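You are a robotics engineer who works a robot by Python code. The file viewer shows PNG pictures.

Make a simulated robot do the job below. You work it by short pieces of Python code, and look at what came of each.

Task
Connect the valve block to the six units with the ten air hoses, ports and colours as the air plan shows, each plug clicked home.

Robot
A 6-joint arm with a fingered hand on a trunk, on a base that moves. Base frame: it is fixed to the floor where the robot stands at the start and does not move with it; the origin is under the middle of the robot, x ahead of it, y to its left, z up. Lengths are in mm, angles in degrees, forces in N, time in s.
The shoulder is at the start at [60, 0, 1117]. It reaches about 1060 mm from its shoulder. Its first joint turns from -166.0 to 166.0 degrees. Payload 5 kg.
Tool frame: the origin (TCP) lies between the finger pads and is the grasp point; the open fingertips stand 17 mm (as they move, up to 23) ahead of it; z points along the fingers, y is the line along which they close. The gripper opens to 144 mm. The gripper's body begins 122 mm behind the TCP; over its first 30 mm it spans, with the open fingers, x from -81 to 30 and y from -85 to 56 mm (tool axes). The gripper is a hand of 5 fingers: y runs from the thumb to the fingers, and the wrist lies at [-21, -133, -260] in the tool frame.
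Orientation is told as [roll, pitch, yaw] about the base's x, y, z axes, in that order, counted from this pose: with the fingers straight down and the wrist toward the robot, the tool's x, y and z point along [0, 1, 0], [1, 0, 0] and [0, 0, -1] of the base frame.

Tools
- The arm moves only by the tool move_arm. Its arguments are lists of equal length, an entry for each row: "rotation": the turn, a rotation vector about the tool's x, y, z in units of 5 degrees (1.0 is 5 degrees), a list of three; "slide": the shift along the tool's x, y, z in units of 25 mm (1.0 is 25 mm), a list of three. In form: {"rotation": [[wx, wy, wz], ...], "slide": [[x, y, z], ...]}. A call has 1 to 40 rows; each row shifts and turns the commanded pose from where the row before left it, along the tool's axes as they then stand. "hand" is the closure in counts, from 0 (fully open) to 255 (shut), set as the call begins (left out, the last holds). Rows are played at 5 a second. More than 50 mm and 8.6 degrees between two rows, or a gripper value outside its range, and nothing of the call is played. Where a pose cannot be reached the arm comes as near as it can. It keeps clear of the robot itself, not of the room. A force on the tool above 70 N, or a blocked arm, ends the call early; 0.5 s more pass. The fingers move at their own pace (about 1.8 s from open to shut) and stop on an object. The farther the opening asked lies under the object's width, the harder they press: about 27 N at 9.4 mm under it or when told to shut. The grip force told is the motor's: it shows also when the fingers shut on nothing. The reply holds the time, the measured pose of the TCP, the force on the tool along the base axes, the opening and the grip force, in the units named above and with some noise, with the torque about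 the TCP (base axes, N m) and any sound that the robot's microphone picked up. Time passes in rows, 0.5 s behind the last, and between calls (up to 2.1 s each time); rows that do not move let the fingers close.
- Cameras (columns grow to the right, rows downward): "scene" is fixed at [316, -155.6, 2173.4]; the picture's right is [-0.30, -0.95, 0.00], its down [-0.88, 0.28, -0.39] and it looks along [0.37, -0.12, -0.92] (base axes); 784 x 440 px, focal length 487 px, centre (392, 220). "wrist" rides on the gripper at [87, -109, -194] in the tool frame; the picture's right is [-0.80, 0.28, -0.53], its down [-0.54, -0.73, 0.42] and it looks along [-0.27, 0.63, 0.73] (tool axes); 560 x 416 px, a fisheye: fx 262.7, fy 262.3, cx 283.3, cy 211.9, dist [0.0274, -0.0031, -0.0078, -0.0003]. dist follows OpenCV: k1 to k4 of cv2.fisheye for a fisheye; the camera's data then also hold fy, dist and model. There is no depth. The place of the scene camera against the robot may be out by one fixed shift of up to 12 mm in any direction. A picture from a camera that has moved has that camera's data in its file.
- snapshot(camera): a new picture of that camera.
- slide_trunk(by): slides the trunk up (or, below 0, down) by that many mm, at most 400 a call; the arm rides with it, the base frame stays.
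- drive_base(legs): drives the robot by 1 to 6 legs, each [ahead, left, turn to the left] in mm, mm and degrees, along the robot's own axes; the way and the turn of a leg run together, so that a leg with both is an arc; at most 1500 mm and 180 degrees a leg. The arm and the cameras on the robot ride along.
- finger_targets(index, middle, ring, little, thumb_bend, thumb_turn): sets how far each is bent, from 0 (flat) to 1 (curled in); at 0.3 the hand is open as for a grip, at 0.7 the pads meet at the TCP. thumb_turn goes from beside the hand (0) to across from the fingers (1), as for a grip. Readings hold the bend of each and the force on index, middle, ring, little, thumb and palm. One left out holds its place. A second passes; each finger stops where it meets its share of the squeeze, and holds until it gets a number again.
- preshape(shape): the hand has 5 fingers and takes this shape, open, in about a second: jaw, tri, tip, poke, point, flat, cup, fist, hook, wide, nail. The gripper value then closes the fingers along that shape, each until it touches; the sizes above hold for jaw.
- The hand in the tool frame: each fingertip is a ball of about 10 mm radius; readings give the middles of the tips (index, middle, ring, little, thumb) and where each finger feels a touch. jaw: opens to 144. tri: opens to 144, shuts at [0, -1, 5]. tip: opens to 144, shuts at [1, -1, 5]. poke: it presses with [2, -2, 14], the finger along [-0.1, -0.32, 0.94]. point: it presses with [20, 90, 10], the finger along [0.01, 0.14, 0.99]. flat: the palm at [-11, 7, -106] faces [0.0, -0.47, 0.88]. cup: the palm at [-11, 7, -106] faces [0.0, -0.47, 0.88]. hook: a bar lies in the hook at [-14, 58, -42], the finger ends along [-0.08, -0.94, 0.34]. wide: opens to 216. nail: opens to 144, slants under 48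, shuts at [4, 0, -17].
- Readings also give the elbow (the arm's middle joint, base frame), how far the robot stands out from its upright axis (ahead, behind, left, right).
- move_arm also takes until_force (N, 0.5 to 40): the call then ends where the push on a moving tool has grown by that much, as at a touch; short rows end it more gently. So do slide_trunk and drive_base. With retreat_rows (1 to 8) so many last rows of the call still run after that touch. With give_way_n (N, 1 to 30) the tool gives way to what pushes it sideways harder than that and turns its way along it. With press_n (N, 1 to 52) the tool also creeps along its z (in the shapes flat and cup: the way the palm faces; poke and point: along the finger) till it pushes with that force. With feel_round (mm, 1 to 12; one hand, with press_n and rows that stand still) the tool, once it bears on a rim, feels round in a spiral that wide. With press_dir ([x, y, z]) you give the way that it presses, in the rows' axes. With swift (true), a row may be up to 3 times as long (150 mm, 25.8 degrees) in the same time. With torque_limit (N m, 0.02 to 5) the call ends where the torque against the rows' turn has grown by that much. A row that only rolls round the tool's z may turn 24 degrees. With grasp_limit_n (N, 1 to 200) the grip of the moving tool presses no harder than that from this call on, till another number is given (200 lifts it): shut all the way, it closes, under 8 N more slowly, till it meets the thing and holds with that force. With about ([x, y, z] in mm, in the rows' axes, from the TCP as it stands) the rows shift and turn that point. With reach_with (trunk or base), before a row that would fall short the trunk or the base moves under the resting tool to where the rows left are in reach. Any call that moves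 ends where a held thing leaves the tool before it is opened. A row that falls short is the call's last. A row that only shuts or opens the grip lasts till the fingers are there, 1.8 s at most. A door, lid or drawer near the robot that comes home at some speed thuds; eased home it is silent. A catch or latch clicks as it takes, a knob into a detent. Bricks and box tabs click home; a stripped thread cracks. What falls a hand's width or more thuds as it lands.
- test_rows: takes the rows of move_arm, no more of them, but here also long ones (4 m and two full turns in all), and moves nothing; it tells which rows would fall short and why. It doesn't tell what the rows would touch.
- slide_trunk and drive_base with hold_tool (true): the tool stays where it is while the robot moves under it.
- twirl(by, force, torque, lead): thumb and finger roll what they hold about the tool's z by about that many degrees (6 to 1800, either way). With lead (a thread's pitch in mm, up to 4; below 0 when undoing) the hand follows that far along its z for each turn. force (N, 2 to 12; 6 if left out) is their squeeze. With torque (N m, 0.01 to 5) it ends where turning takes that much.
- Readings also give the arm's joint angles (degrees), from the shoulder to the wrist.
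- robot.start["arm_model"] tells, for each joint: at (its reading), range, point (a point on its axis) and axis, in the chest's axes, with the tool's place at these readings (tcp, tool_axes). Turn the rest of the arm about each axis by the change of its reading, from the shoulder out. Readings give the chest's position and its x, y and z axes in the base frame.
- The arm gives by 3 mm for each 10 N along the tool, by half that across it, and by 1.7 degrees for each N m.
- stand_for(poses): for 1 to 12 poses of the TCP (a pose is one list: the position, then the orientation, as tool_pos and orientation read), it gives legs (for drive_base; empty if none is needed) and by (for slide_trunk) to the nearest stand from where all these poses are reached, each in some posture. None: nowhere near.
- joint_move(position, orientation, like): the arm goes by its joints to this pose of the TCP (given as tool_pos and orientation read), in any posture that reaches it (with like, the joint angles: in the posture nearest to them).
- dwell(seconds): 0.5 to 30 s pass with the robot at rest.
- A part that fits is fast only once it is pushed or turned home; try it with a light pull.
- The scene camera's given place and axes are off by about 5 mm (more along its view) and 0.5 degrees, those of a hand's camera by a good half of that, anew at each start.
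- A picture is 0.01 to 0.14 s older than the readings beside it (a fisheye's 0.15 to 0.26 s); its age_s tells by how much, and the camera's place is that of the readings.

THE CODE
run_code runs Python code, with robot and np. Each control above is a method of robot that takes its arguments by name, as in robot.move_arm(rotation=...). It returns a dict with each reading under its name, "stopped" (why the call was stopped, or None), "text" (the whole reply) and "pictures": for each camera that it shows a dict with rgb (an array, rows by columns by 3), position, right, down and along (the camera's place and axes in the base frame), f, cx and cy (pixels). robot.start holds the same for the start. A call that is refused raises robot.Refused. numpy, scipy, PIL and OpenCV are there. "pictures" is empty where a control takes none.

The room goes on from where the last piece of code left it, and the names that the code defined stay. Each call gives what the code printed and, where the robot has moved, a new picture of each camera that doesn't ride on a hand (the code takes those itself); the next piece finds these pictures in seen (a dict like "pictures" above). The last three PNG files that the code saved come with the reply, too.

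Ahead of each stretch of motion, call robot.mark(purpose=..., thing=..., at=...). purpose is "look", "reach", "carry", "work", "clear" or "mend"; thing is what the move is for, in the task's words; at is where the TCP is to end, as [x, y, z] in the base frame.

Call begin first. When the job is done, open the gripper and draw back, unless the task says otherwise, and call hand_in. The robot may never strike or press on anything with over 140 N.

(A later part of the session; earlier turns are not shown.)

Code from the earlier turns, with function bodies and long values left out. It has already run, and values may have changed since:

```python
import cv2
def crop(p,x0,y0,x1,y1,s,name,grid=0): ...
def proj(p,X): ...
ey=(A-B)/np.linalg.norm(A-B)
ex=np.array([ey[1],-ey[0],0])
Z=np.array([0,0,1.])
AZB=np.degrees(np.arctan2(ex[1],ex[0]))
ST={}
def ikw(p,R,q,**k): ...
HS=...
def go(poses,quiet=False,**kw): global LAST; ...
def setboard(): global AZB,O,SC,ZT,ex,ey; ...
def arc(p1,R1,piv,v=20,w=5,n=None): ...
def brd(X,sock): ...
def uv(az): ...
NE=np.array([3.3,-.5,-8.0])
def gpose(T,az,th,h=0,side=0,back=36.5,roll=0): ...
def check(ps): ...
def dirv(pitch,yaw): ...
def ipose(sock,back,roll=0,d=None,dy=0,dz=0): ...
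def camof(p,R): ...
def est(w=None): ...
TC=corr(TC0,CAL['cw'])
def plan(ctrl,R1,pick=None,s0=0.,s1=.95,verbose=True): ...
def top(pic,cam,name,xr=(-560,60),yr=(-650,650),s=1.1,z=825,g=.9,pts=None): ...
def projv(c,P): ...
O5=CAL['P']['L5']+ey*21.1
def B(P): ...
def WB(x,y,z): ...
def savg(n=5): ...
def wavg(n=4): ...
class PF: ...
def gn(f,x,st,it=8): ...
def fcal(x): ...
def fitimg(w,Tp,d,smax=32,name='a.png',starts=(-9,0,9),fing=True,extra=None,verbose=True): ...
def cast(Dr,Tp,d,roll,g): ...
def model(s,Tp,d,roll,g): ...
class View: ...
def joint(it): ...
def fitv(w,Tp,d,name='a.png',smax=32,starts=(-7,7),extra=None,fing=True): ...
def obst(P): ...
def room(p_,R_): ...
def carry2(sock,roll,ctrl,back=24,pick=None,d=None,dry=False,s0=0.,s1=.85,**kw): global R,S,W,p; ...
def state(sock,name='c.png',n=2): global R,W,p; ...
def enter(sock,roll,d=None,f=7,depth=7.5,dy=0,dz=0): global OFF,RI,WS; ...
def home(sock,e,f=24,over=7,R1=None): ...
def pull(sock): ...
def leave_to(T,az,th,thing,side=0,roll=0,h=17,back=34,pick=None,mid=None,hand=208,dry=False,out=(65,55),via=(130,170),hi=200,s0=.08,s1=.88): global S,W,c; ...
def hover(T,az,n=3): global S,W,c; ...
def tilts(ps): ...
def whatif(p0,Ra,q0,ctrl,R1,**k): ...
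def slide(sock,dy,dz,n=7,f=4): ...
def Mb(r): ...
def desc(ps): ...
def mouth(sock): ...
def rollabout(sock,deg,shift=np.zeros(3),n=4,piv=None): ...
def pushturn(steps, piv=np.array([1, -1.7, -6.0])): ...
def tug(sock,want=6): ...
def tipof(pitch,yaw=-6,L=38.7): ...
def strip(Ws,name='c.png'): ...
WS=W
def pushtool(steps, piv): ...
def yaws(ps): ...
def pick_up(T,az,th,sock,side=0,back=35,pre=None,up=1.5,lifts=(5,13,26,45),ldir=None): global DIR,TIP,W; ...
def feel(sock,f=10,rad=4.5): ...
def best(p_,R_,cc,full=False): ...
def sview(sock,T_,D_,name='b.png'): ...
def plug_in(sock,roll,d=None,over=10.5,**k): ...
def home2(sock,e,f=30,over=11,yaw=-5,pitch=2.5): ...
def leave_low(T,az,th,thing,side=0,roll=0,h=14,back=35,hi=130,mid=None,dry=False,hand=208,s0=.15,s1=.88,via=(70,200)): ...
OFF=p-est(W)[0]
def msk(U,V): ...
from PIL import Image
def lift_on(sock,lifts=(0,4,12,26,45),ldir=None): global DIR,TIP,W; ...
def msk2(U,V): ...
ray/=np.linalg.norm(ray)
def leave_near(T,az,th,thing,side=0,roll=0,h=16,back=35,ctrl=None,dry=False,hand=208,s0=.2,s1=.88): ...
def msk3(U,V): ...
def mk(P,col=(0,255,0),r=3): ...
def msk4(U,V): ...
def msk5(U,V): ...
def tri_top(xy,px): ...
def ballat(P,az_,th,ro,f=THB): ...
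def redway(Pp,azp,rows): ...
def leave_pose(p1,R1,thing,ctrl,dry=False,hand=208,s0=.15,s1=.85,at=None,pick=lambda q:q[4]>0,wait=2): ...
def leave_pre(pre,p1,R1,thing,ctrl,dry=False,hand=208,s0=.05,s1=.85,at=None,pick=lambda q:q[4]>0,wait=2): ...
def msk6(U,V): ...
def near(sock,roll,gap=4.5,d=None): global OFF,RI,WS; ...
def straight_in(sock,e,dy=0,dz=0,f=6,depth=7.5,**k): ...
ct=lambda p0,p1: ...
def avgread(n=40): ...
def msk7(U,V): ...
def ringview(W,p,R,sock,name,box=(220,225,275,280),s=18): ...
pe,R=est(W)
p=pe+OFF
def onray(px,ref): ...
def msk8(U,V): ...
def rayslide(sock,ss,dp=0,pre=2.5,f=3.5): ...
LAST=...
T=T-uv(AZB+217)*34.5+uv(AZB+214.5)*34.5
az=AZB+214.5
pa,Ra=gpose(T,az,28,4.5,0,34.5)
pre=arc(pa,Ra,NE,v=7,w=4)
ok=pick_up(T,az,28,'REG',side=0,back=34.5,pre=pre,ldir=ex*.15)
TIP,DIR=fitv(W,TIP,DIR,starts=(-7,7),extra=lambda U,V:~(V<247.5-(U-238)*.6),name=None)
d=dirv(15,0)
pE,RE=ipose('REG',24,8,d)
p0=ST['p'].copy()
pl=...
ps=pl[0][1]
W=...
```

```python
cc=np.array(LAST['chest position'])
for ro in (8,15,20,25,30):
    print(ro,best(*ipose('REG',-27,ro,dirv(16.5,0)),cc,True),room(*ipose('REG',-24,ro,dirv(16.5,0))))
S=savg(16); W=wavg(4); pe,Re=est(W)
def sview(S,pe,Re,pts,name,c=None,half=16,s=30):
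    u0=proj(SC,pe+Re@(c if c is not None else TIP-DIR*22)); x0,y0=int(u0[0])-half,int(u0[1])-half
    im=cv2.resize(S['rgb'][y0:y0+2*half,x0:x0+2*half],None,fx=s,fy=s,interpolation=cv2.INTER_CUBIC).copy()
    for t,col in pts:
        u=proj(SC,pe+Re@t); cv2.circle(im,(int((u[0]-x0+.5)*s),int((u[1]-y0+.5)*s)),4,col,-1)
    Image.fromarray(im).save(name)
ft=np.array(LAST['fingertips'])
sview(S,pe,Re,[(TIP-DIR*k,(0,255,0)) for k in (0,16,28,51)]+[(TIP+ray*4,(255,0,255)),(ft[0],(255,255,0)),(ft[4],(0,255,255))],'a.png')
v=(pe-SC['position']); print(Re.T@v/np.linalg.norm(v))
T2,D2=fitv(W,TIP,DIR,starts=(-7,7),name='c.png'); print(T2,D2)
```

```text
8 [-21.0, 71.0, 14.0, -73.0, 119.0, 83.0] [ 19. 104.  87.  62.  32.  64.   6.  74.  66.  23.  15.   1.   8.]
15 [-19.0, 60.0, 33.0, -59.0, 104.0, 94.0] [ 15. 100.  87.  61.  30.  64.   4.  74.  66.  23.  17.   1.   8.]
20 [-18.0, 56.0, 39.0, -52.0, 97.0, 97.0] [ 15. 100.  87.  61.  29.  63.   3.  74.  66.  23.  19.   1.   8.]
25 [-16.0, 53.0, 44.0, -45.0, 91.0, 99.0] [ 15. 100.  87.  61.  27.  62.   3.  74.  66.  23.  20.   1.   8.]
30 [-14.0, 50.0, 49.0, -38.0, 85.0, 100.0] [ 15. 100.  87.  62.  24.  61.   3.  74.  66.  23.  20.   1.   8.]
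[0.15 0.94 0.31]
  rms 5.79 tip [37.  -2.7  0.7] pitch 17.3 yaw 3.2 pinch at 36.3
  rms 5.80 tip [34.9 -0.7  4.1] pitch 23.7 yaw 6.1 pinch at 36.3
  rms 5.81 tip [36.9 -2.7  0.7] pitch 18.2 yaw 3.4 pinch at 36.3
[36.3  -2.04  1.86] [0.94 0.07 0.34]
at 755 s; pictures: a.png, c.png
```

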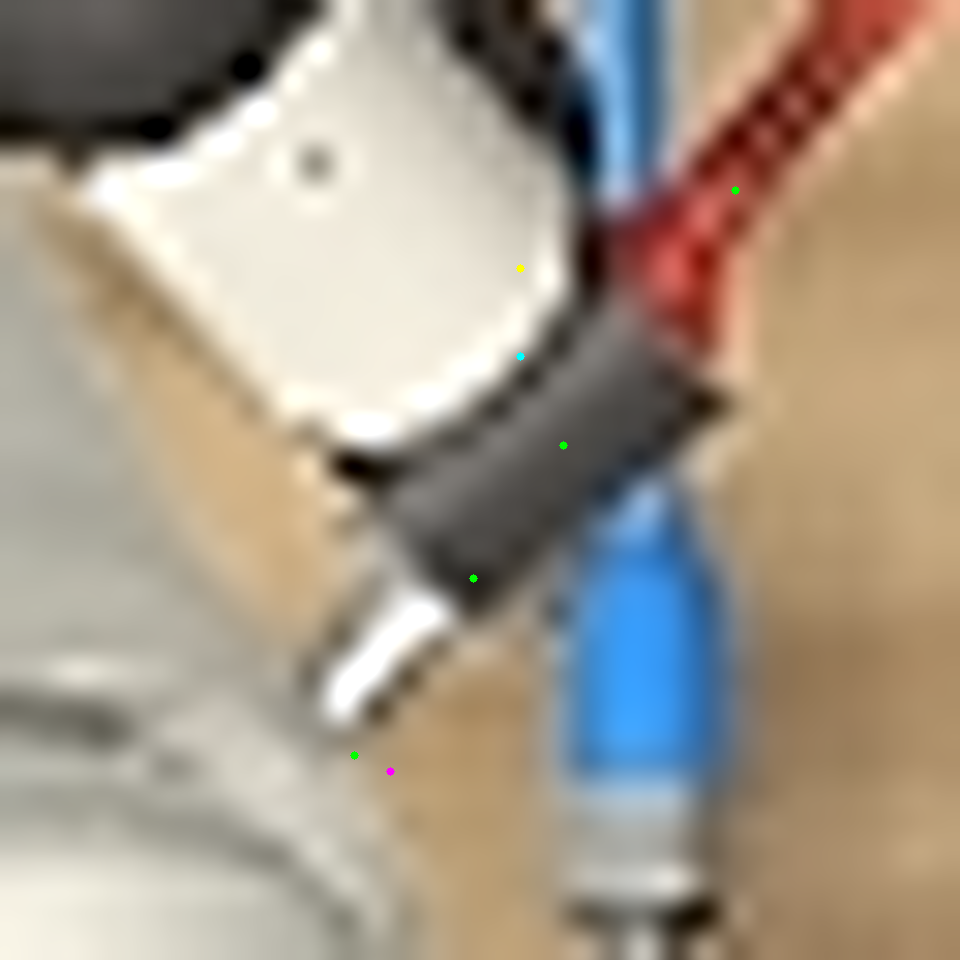

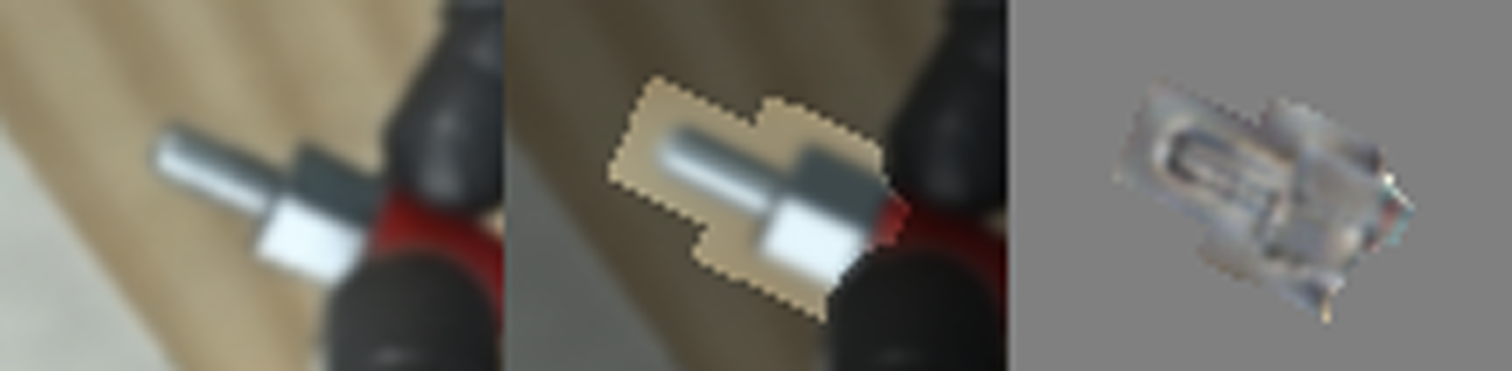

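```python
TIP=np.array([36.6,-2.8,.3]); DIR=dirv(15.5,1); d=dirv(15.5,0)
ct=lambda p0,p1:[WB(-300,290,1100),p1-ex*110+Z*15,p1-ex*40]
carry2('REG',18,ct,pick=lambda q:q[4]>0,d=d,hand=255,s1=.8)
print(brd(p+R@TIP,'REG'), p-est(W)[0])
T1,D1=TIP.copy(),DIR.copy()
T2,D2=fitv(W,TIP,DIR,starts=(-6,6)); print(T2,D2)
for t in (T1,T2): print(brd(p+R@t,'REG'),proj(TC,t))
```

```text
end [-20.  46.  57. -51.  91. 104.] rows 21 clear (50, 198, 11) margin 55 turn 130 of 130 max tilt 57
  home [-19.  57.  38. -54. 100.  95.] True [[-336, 184, 1090], [-311, 230, 1091], [-284, 262, 1090], [-259, 287, 1088], [-235, 307, 1084], [-210, 323, 1081], [-185, 337, 1077], [-159, 348, 1073], [-132, 357, 1068], [-98, 364, 1063], [-60, 366, 1060]]
  test: every row is in reach
t 760.3 stop None p [906.6, 50.9, 1059.1] F [-0.5, 0.2, -0.1] w 4.8 12.0 q [-20, 46, 57, -51, 91, 104] tr 1168.2 {'touch': [[2.7, 4.3, -10.4], None, None, None, [2.5, -8.8, -10.9]], "joints allow a turn about the tool's z of": [30.0, -80.0]}
   meas-cmd [-0.87  0.08 -1.01] [-0.07  0.2   0.26]
[[4.6, 12.3, -14.5], [4.1, -17.6, -18.8]] [13.3, 0.1, 0.0, 0.0, 12.3, 0.1]
pnp 3 [ 0.49  0.68  0.39  0.01 -0.01 -0.  ] rms 0.17
[-23.35   0.74   0.29] [0.49 0.68 0.39]
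  rms 7.38 tip [37.8 -1.1 -0.4] pitch 12.7 yaw 5.1 pinch at 36.2
  rms 7.39 tip [37.8 -1.1 -0.1] pitch 11.8 yaw 4.6 pinch at 36.2
  rms 7.45 tip [38.6 -1.7 -1.5] pitch 8.1 yaw 3.1 pinch at 36.0
[37.98 -1.22 -0.5 ] [0.98 0.08 0.2 ]
[-23.35   0.74   0.29] [241.96 248.85]
[-22.23  -1.11   0.89] [241.69 246.26]
at 761 s; pictures: scene, b.png, c.png, a.png
```

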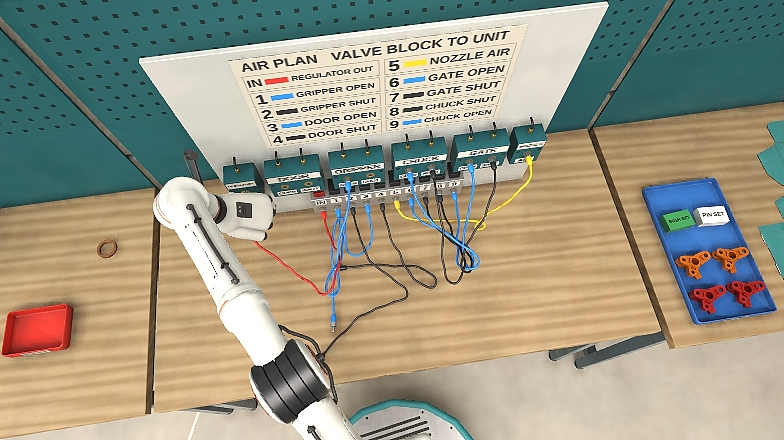

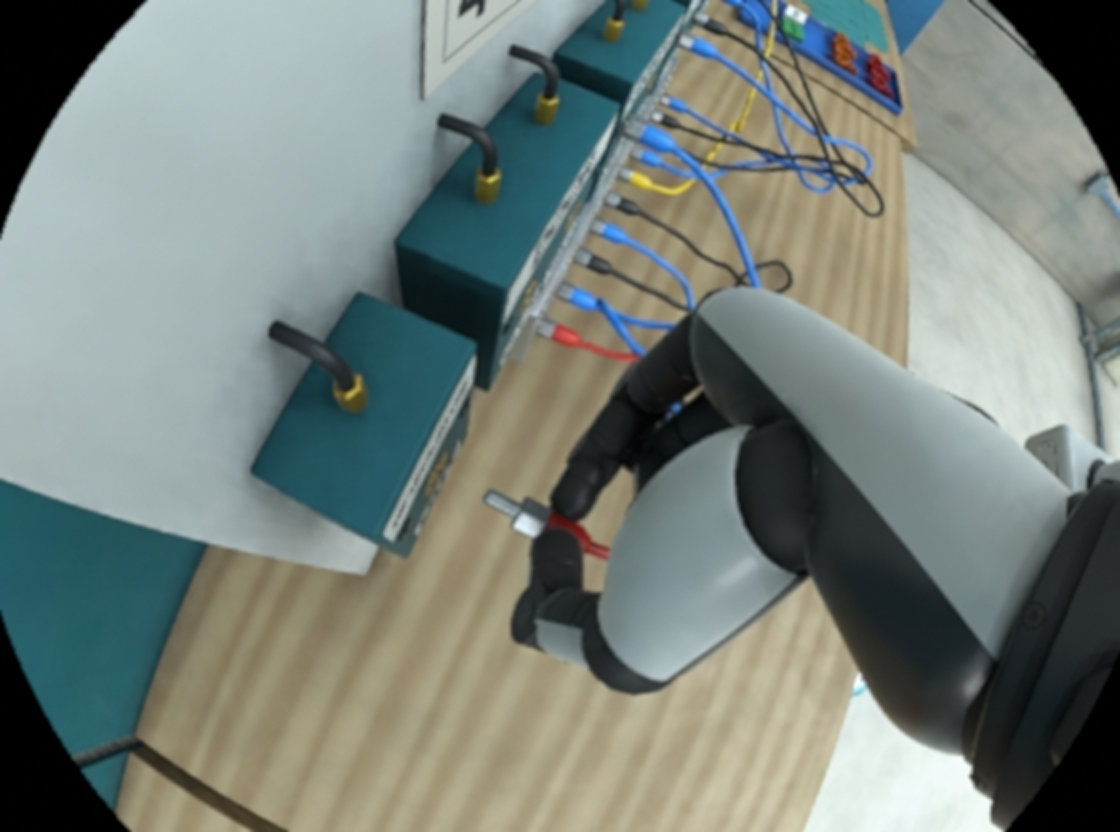

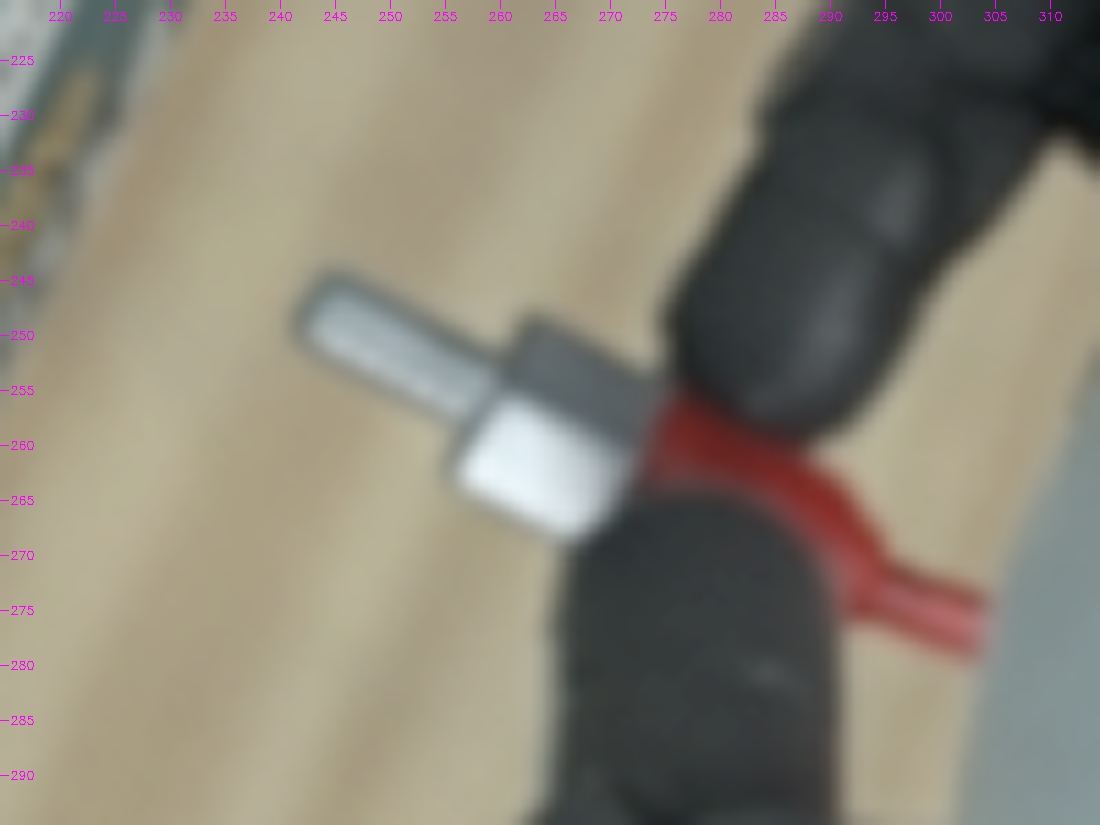

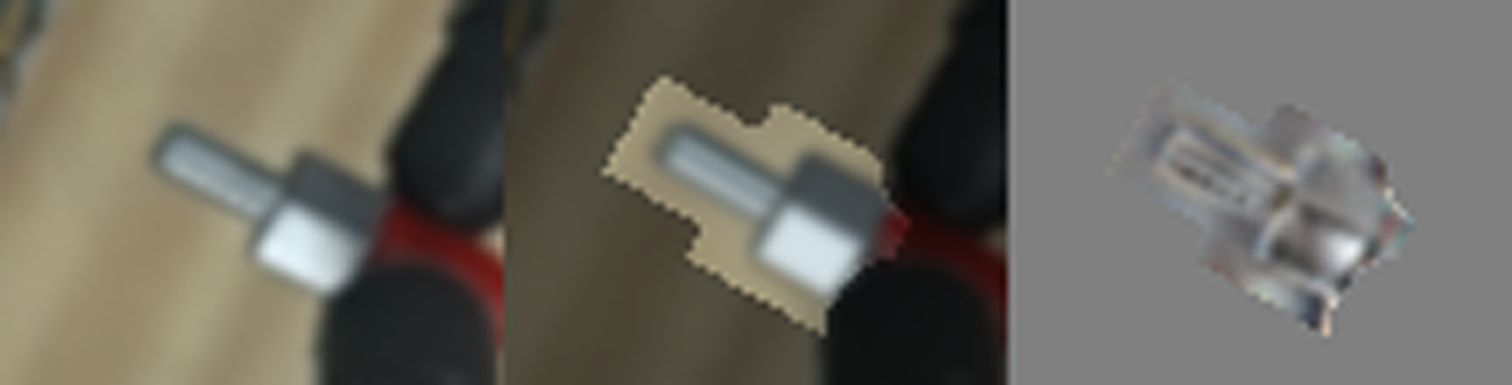

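```python
TIP=T2-1.0*ray; DIR=dirv(11,2.5)
pp,RR=ipose('REG',-9,18); print(B(pp+RR@HS[0,:3]),room(pp,RR),best(pp,RR,cc,True))
e=near('REG',18); ringview(W,p,R,'REG','a.png')
T3,D3=fitv(W,TIP,DIR,starts=(-6,6),name=None,extra=lambda U,V:U>239.5-(V-246)*.45); print(T3,D3,proj(TC,T3))
```

```text
[  15.04  405.96 1290.03] [18. 99. 90. 68. 36. 73. 11. 83. 78. 36. 26. 13. 23.] [-18.0, 56.0, 39.0, -53.0, 102.0, 90.0]
tip [-4.4  -1.81  0.54] F [ 0.3 -0.1 -0.8] grip 5.1 11.8 [[4.6, 12.3, -14.5], [4.7, -17.2, -18.2]] heard None shift [ 1. -0.]
socket px [236.11 245.75] axis at tip [240.65 248.18] tip px [241.69 246.25]

  rms 6.64 tip [36.7  0.4  4.1] pitch 12.2 yaw 3.0 pinch at 35.7
  rms 6.64 tip [36.9 -0.3  3. ] pitch 13.7 yaw 3.5 pinch at 36.0
  rms 6.83 tip [36.4 -0.2  3.3] pitch 18.3 yaw 4.7 pinch at 36.4
[36.79  0.05  3.53] [0.97 0.06 0.23] [241.47 247.28]
at 762 s; pictures: scene, c.png, a.png
```

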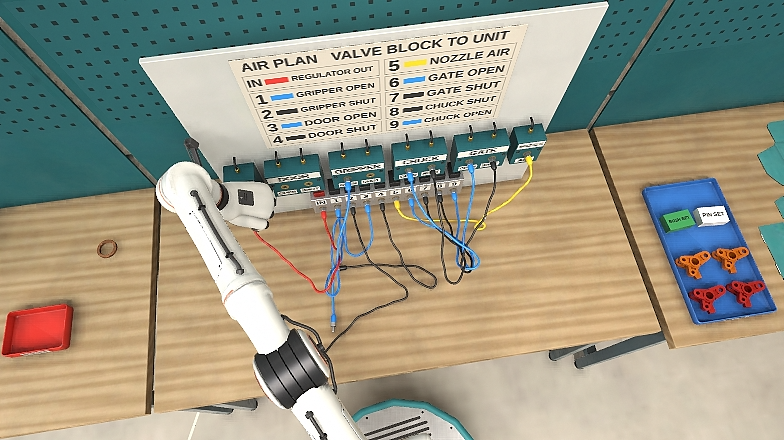

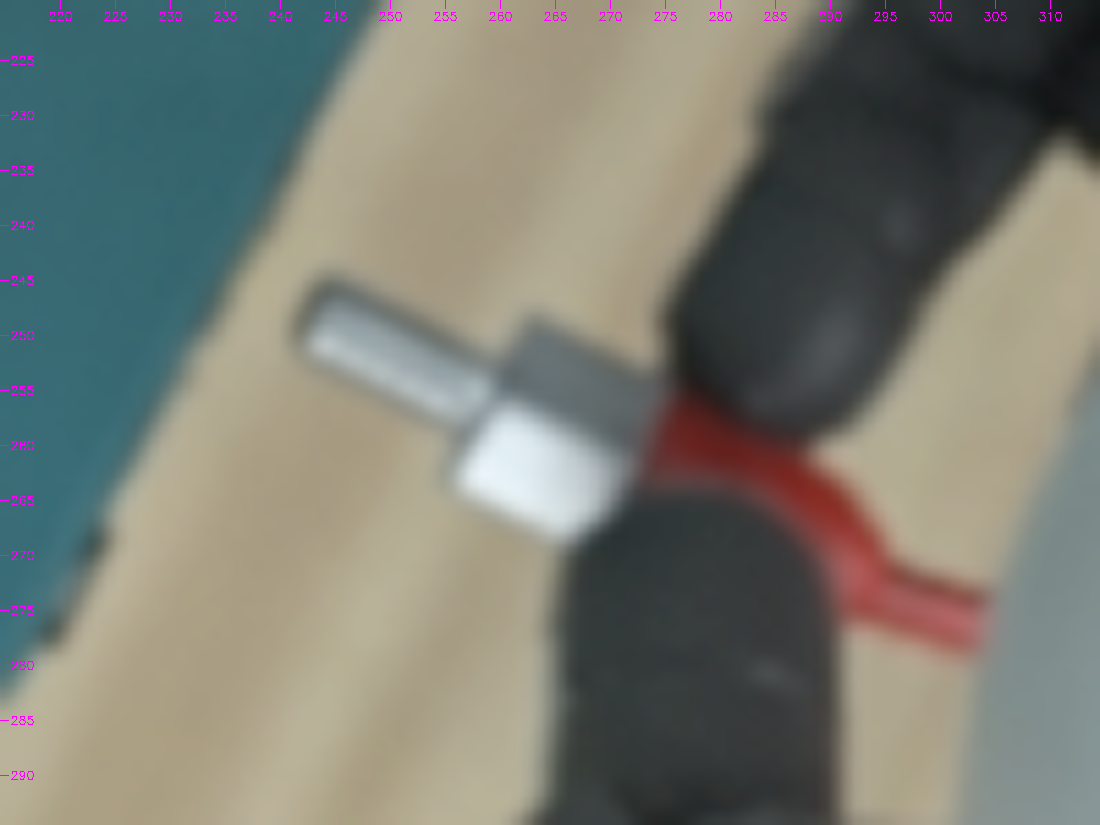

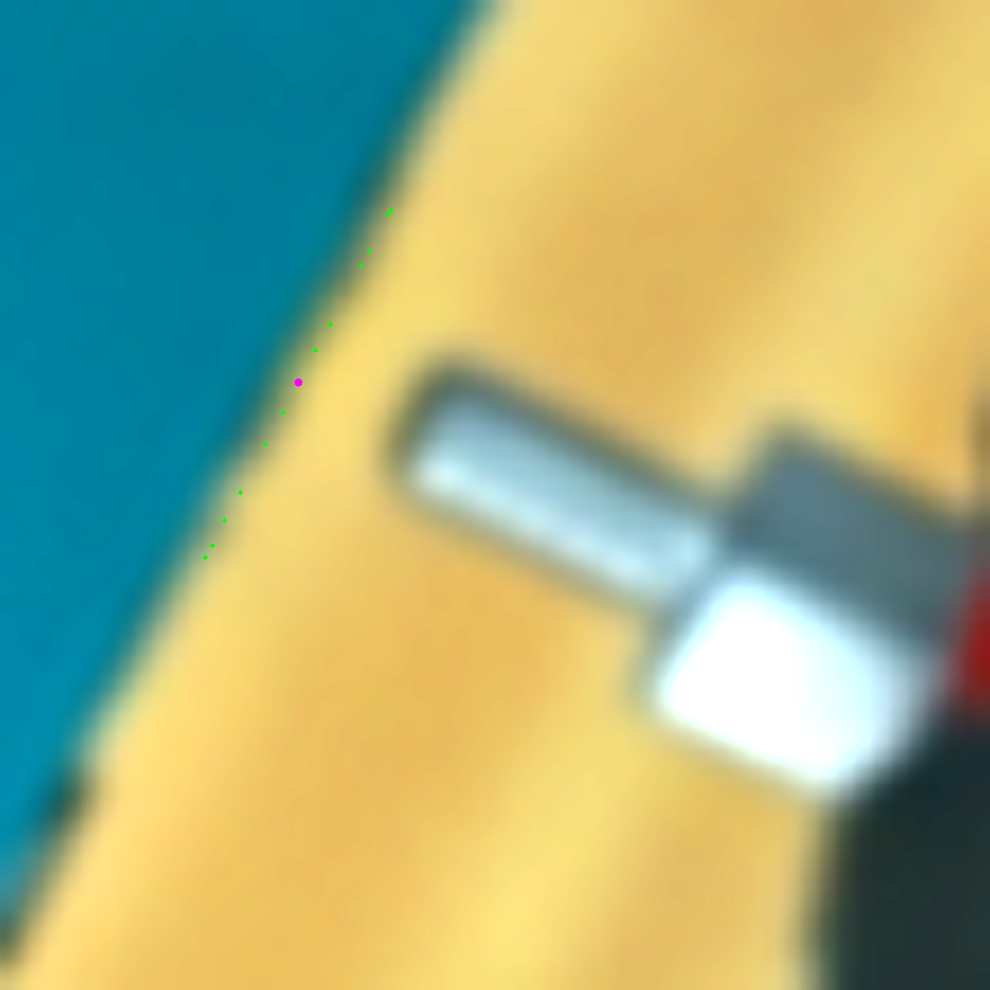

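```python
def planeimg(w,pose,xr,yr,z,s=4):
    cm=camof(*pose); xs=np.arange(xr[1],xr[0],-1/s); ys=np.arange(yr[1],yr[0],-1/s); Yg,Xg=np.meshgrid(ys,xs)
    P=O5+Xg[...,None]*ex+Yg[...,None]*ey; P[...,2]=z
    u=projv(cm,P.reshape(-1,3)).reshape(*Xg.shape,2).astype(np.float32)
    return cv2.remap(w['rgb'],u[...,0],u[...,1],cv2.INTER_CUBIC)
def topalign(sock,yr,name='b.png'):
    a,b=est(WS); I0=planeimg(WS,(a+OFF,b),(-6,58),yr,1126.5); I1=planeimg(W,(p,R),(-6,58),yr,1126.5)
    Image.fromarray(np.vstack([I0,I1])).resize((I0.shape[1]*2,I0.shape[0]*4)).save(name)
    def edges(I,x0,x1):
        t=(I[...,1].astype(float)+I[...,2])/2-I[...,0]; rows=slice(int((58-x1)*4),int((58-x0)*4)); pr=t[rows].mean(0); g=np.gradient(cv2.GaussianBlur(pr[None],(0,0),2)[0]); out=[]
        for sg,half in ((1,slice(0,len(g)//2)),(-1,slice(len(g)//2,None))):
            gg=np.zeros_like(g); gg[half]=sg*g[half]; k=gg.argmax(); w_=np.clip(gg[max(0,k-6):k+7],0,None)**2; out.append(yr[1]-(np.arange(max(0,k-6),max(0,k-6)+len(w_))@w_/w_.sum())/4)
        return np.round(out,2)
    for x0,x1 in ((3,15),(15,30),(30,45)): print(x0,edges(I0,x0,x1),edges(I1,x0,x1))
topalign('REG',(315,420))
TIP=T3-3.8*ray; print(TIP,brd(p+R@TIP,'REG'))
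```

```text
3 [403.96 327.7 ] [403.34 326.49]
15 [404.   327.75] [403.04 326.55]
30 [403.67 328.06] [402.83 326.75]
[37.58 -1.76  0.28] [-4.67 -1.22 -1.08]
at 762 s; pictures: b.png
```

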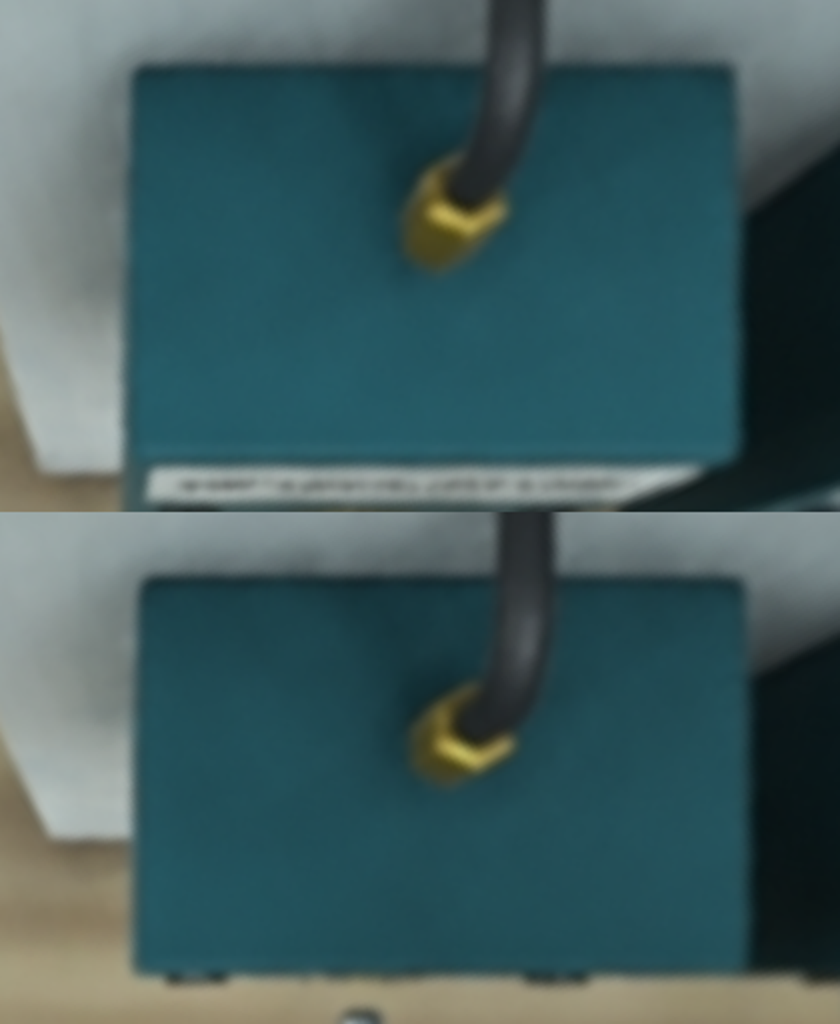

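```python
OFF=OFF+ey*1.0-Z*.4
ok,e=straight_in('REG',np.array([-4.7,0,0]),dy=.3,dz=1.4,f=7,over=11.5,pitch=6,yaw=-4); print(ok,B(W['position']))
```

```text
None
tip [ 6.26  0.35 -0.43] F [-3.6 -0.4 -0.9] grip 4.8 25.5 [[4.6, 12.3, -14.5], [4.1, -15.7, -18.1]] heard None shift [1.  0.3]
[ -7. -39. -19.]
None
tip [22.85 -1.33  1.95] F [-22.2  -1.3  -0.7] grip 4.0 27.3 [[5.4, 12.6, -14.1], [-1.7, -15.2, -17.8]] heard snap shift [ 0.5 -5. ]
[ 20.  28. -95.] [29.5, 0.0, 0.0, 0.0, 28.4, 0.1] [[1.8, 5.7, -8.2], None, None, None, [-3.0, -7.1, -10.1]]
pull 9.3
True [  16.62  401.65 1297.5 ]
at 767 s; pictures: scene, c.png
```

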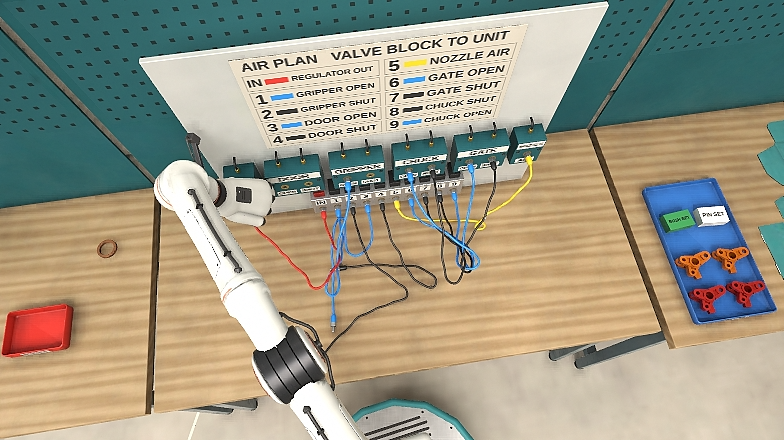

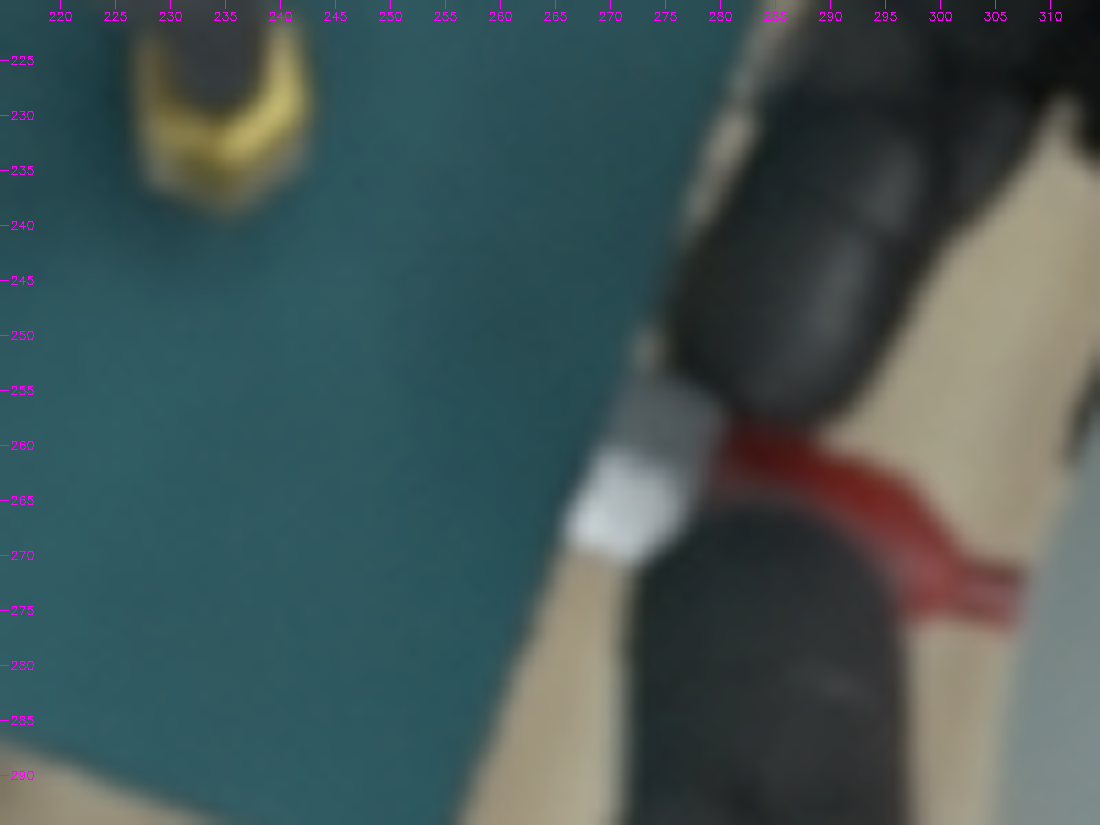

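```python
S=savg(10); top(S,SC,'a.png',(-500,30),(-250,420),1.9); W=wavg(4); crop(W,0,0,560,416,2,'b.png'); top(S,SC,'c.png',(-360,-80),(-20,300),3.6,z=828)
```

```text
at 767 s; pictures: a.png, b.png, c.png
```

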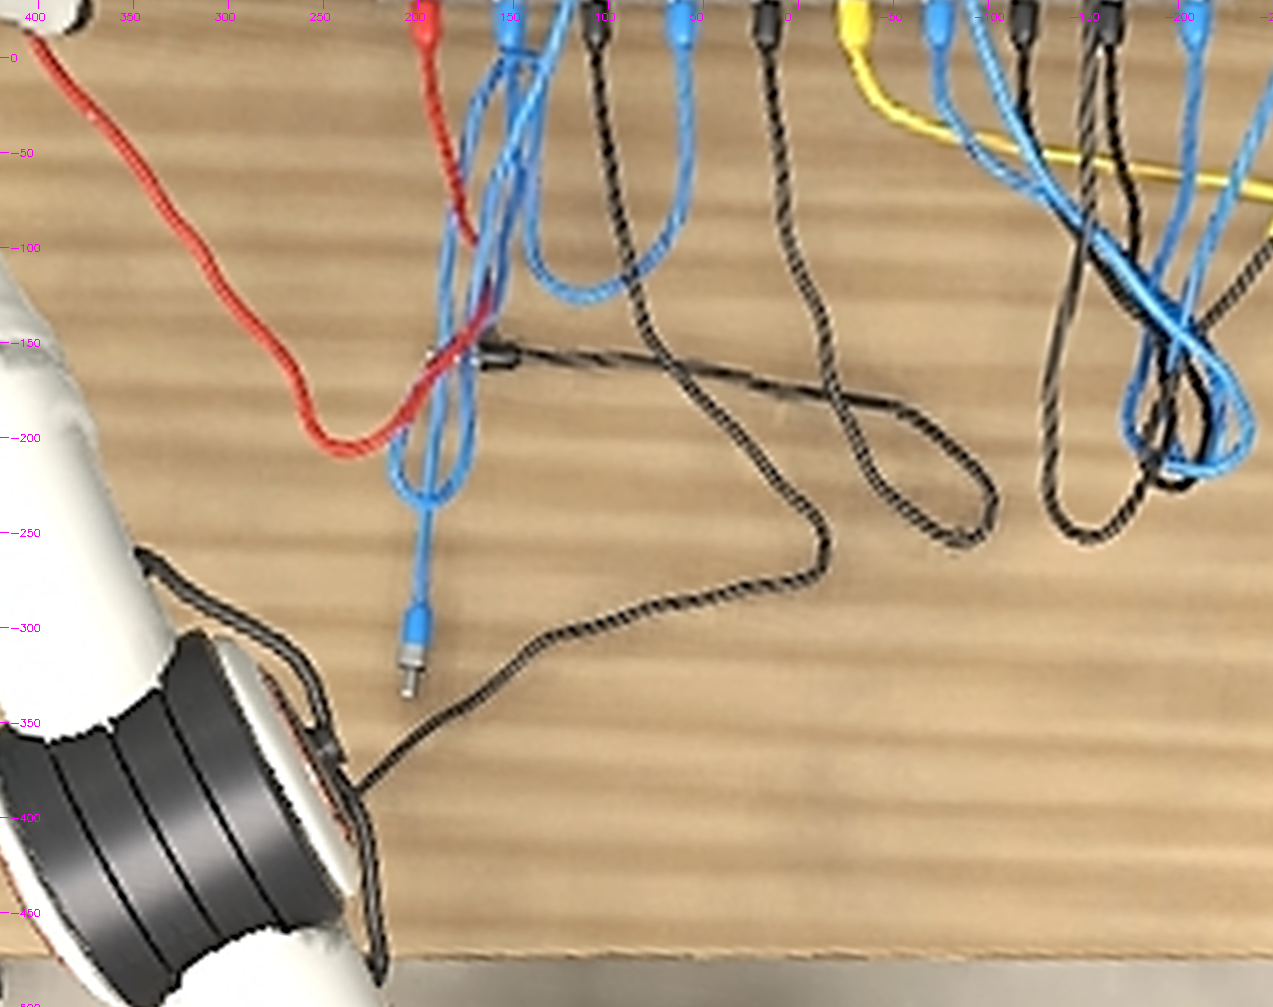

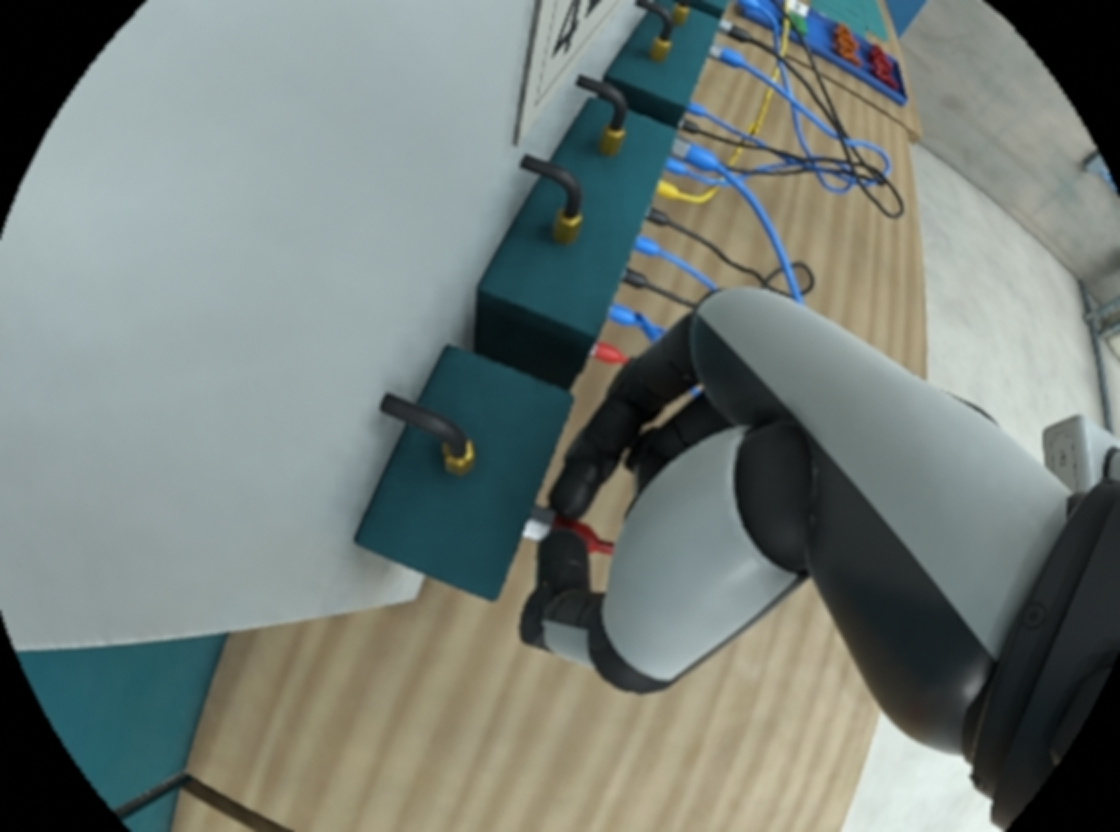

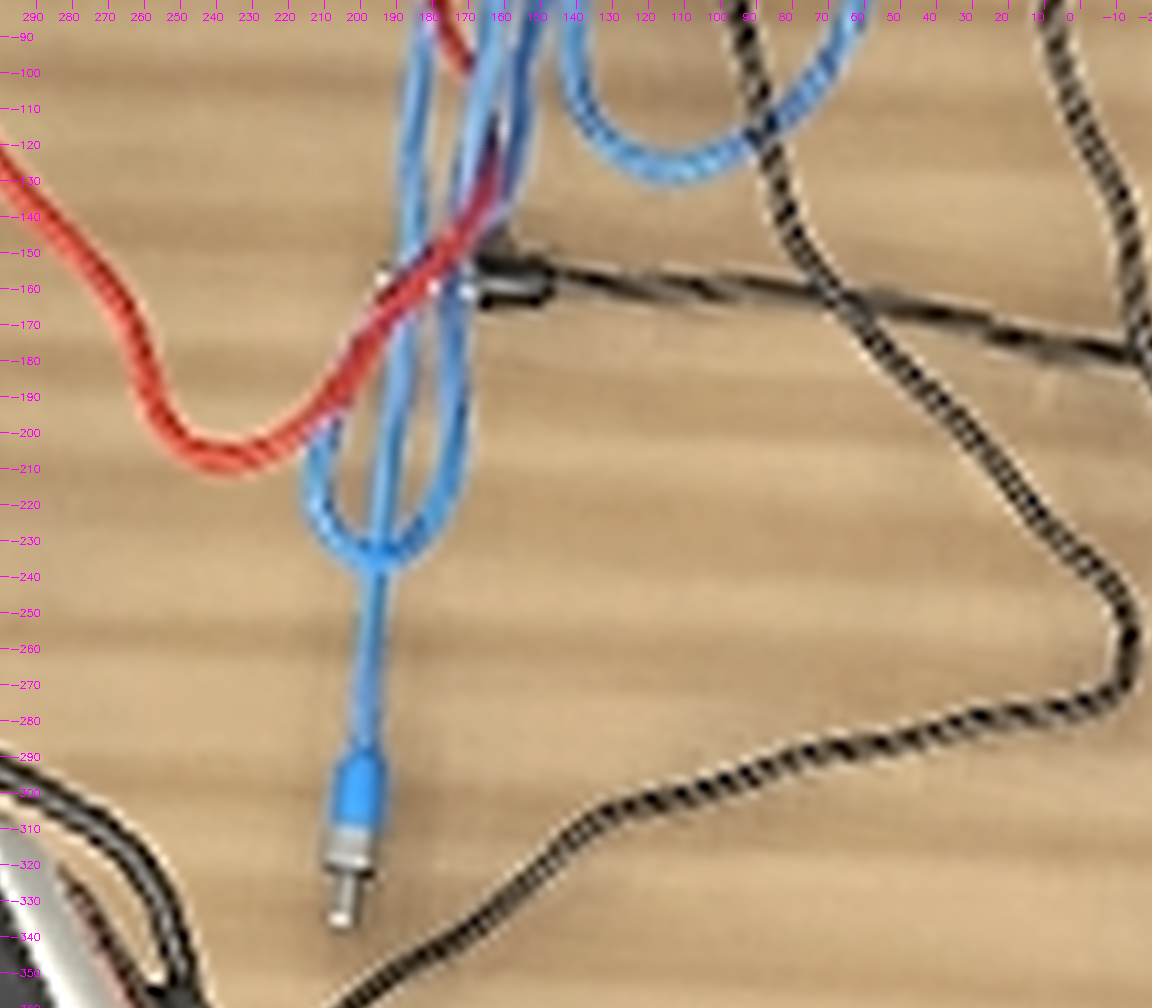

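```python
e_=est(); ST['p'],ST['R']=e_[0]+OFF-ex*2,e_[1]
T=WB(-336.5,204.5,828); az=AZB+173
p1,R1=gpose(T,az,28,h=17,back=35); print(best(p1,R1,cc,True))
ct=lambda p0,up,p1:[p0+up*35-ex*70,WB(-330,370,1160),WB(-470,260,1030),p1-ex*135+Z*65,p1-ex*45+Z*22]
leave_pre([(12,4),(30,18)],p1,R1,'blue hose plug',ct,dry=True,s0=.05,s1=.8)
```

```text
[12.0, 51.0, 91.0, 18.0, 82.0, -127.0]
  end [  12.   51.   92.   18.   82. -127.] rows 31 clear (23, 198, 8) margin 39 turn 195 of 173 max tilt 52
   [[-24, 363, 1072], [-49, 356, 1093], [-97, 353, 1106], [-146, 350, 1111], [-190, 344, 1111], [-230, 337, 1105], [-266, 328, 1096], [-298, 317, 1083], [-326, 306, 1067], [-350, 293, 1048], [-370, 279, 1026], [-385, 264, 1001], [-394, 248, 972], [-395, 232, 940], [-383, 216, 903], [-340, 203, 855], [-303, 201, 834]]
   cam [[6, 398, 1304], [-8, 392, 1321], [-19, 391, 1326], [-37, 390, 1332], [-53, 393, 1336]] [16, 30, 41, 60, 78, 96, 110, 121, 132, 142, 151, 156, 161, 167, 174, 182, 191, 202, 206, 196, 185, 175, 161, 146, 132, 119, 106, 94, 83, 70, 44, 29, 22]
at 767 s; pictures: none, as the robot has not moved
```

```python
ct=lambda p0,up,p1:[p0+up*35-ex*70,WB(-340,370,1170),WB(-500,250,980),p1-ex*175+Z*15,p1-ex*55+Z*14]
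if leave_pre([(12,4),(30,18)],p1,R1,'blue hose plug',ct,s0=.05,s1=.76,at=gpose(T,az,28,back=35)[0]): hover(T,az)
```

```text
end [  12.   51.   92.   18.   82. -127.] rows 32 clear (23, 198, 8) margin 33 turn 196 of 173 max tilt 52
   [[-24, 363, 1072], [-49, 356, 1093], [-95, 353, 1106], [-142, 350, 1110], [-186, 345, 1109], [-225, 338, 1102], [-262, 330, 1092], [-296, 321, 1078], [-326, 310, 1061], [-353, 298, 1042], [-377, 286, 1019], [-397, 272, 994], [-412, 257, 965], [-419, 241, 933], [-415, 224, 899], [-382, 207, 859], [-317, 201, 837]]
   cam [[6, 398, 1304], [-8, 392, 1321], [-19, 391, 1326], [-37, 390, 1332], [-52, 392, 1335]] [16, 30, 41, 59, 77, 93, 107, 118, 128, 138, 147, 151, 157, 163, 171, 180, 190, 202, 199, 189, 178, 167, 154, 139, 124, 111, 98, 86, 75, 65, 48, 32, 25, 22]
  test: every row is in reach
t 777.6 stop None p [639.4, -77.0, 834.7] F [0.4, 0.5, -0.4] w 27.0 0.0 q [12, 51, 92, 18, 81, -127] tr 1168.9 {"joints allow a turn about the tool's z of": [70.0, -40.0]}
   meas-cmd [-3.21 -0.74  0.79] [-0.32 -0.02 -0.2 ]
at 778 s; pictures: scene, a.png, b.png, c.png
```

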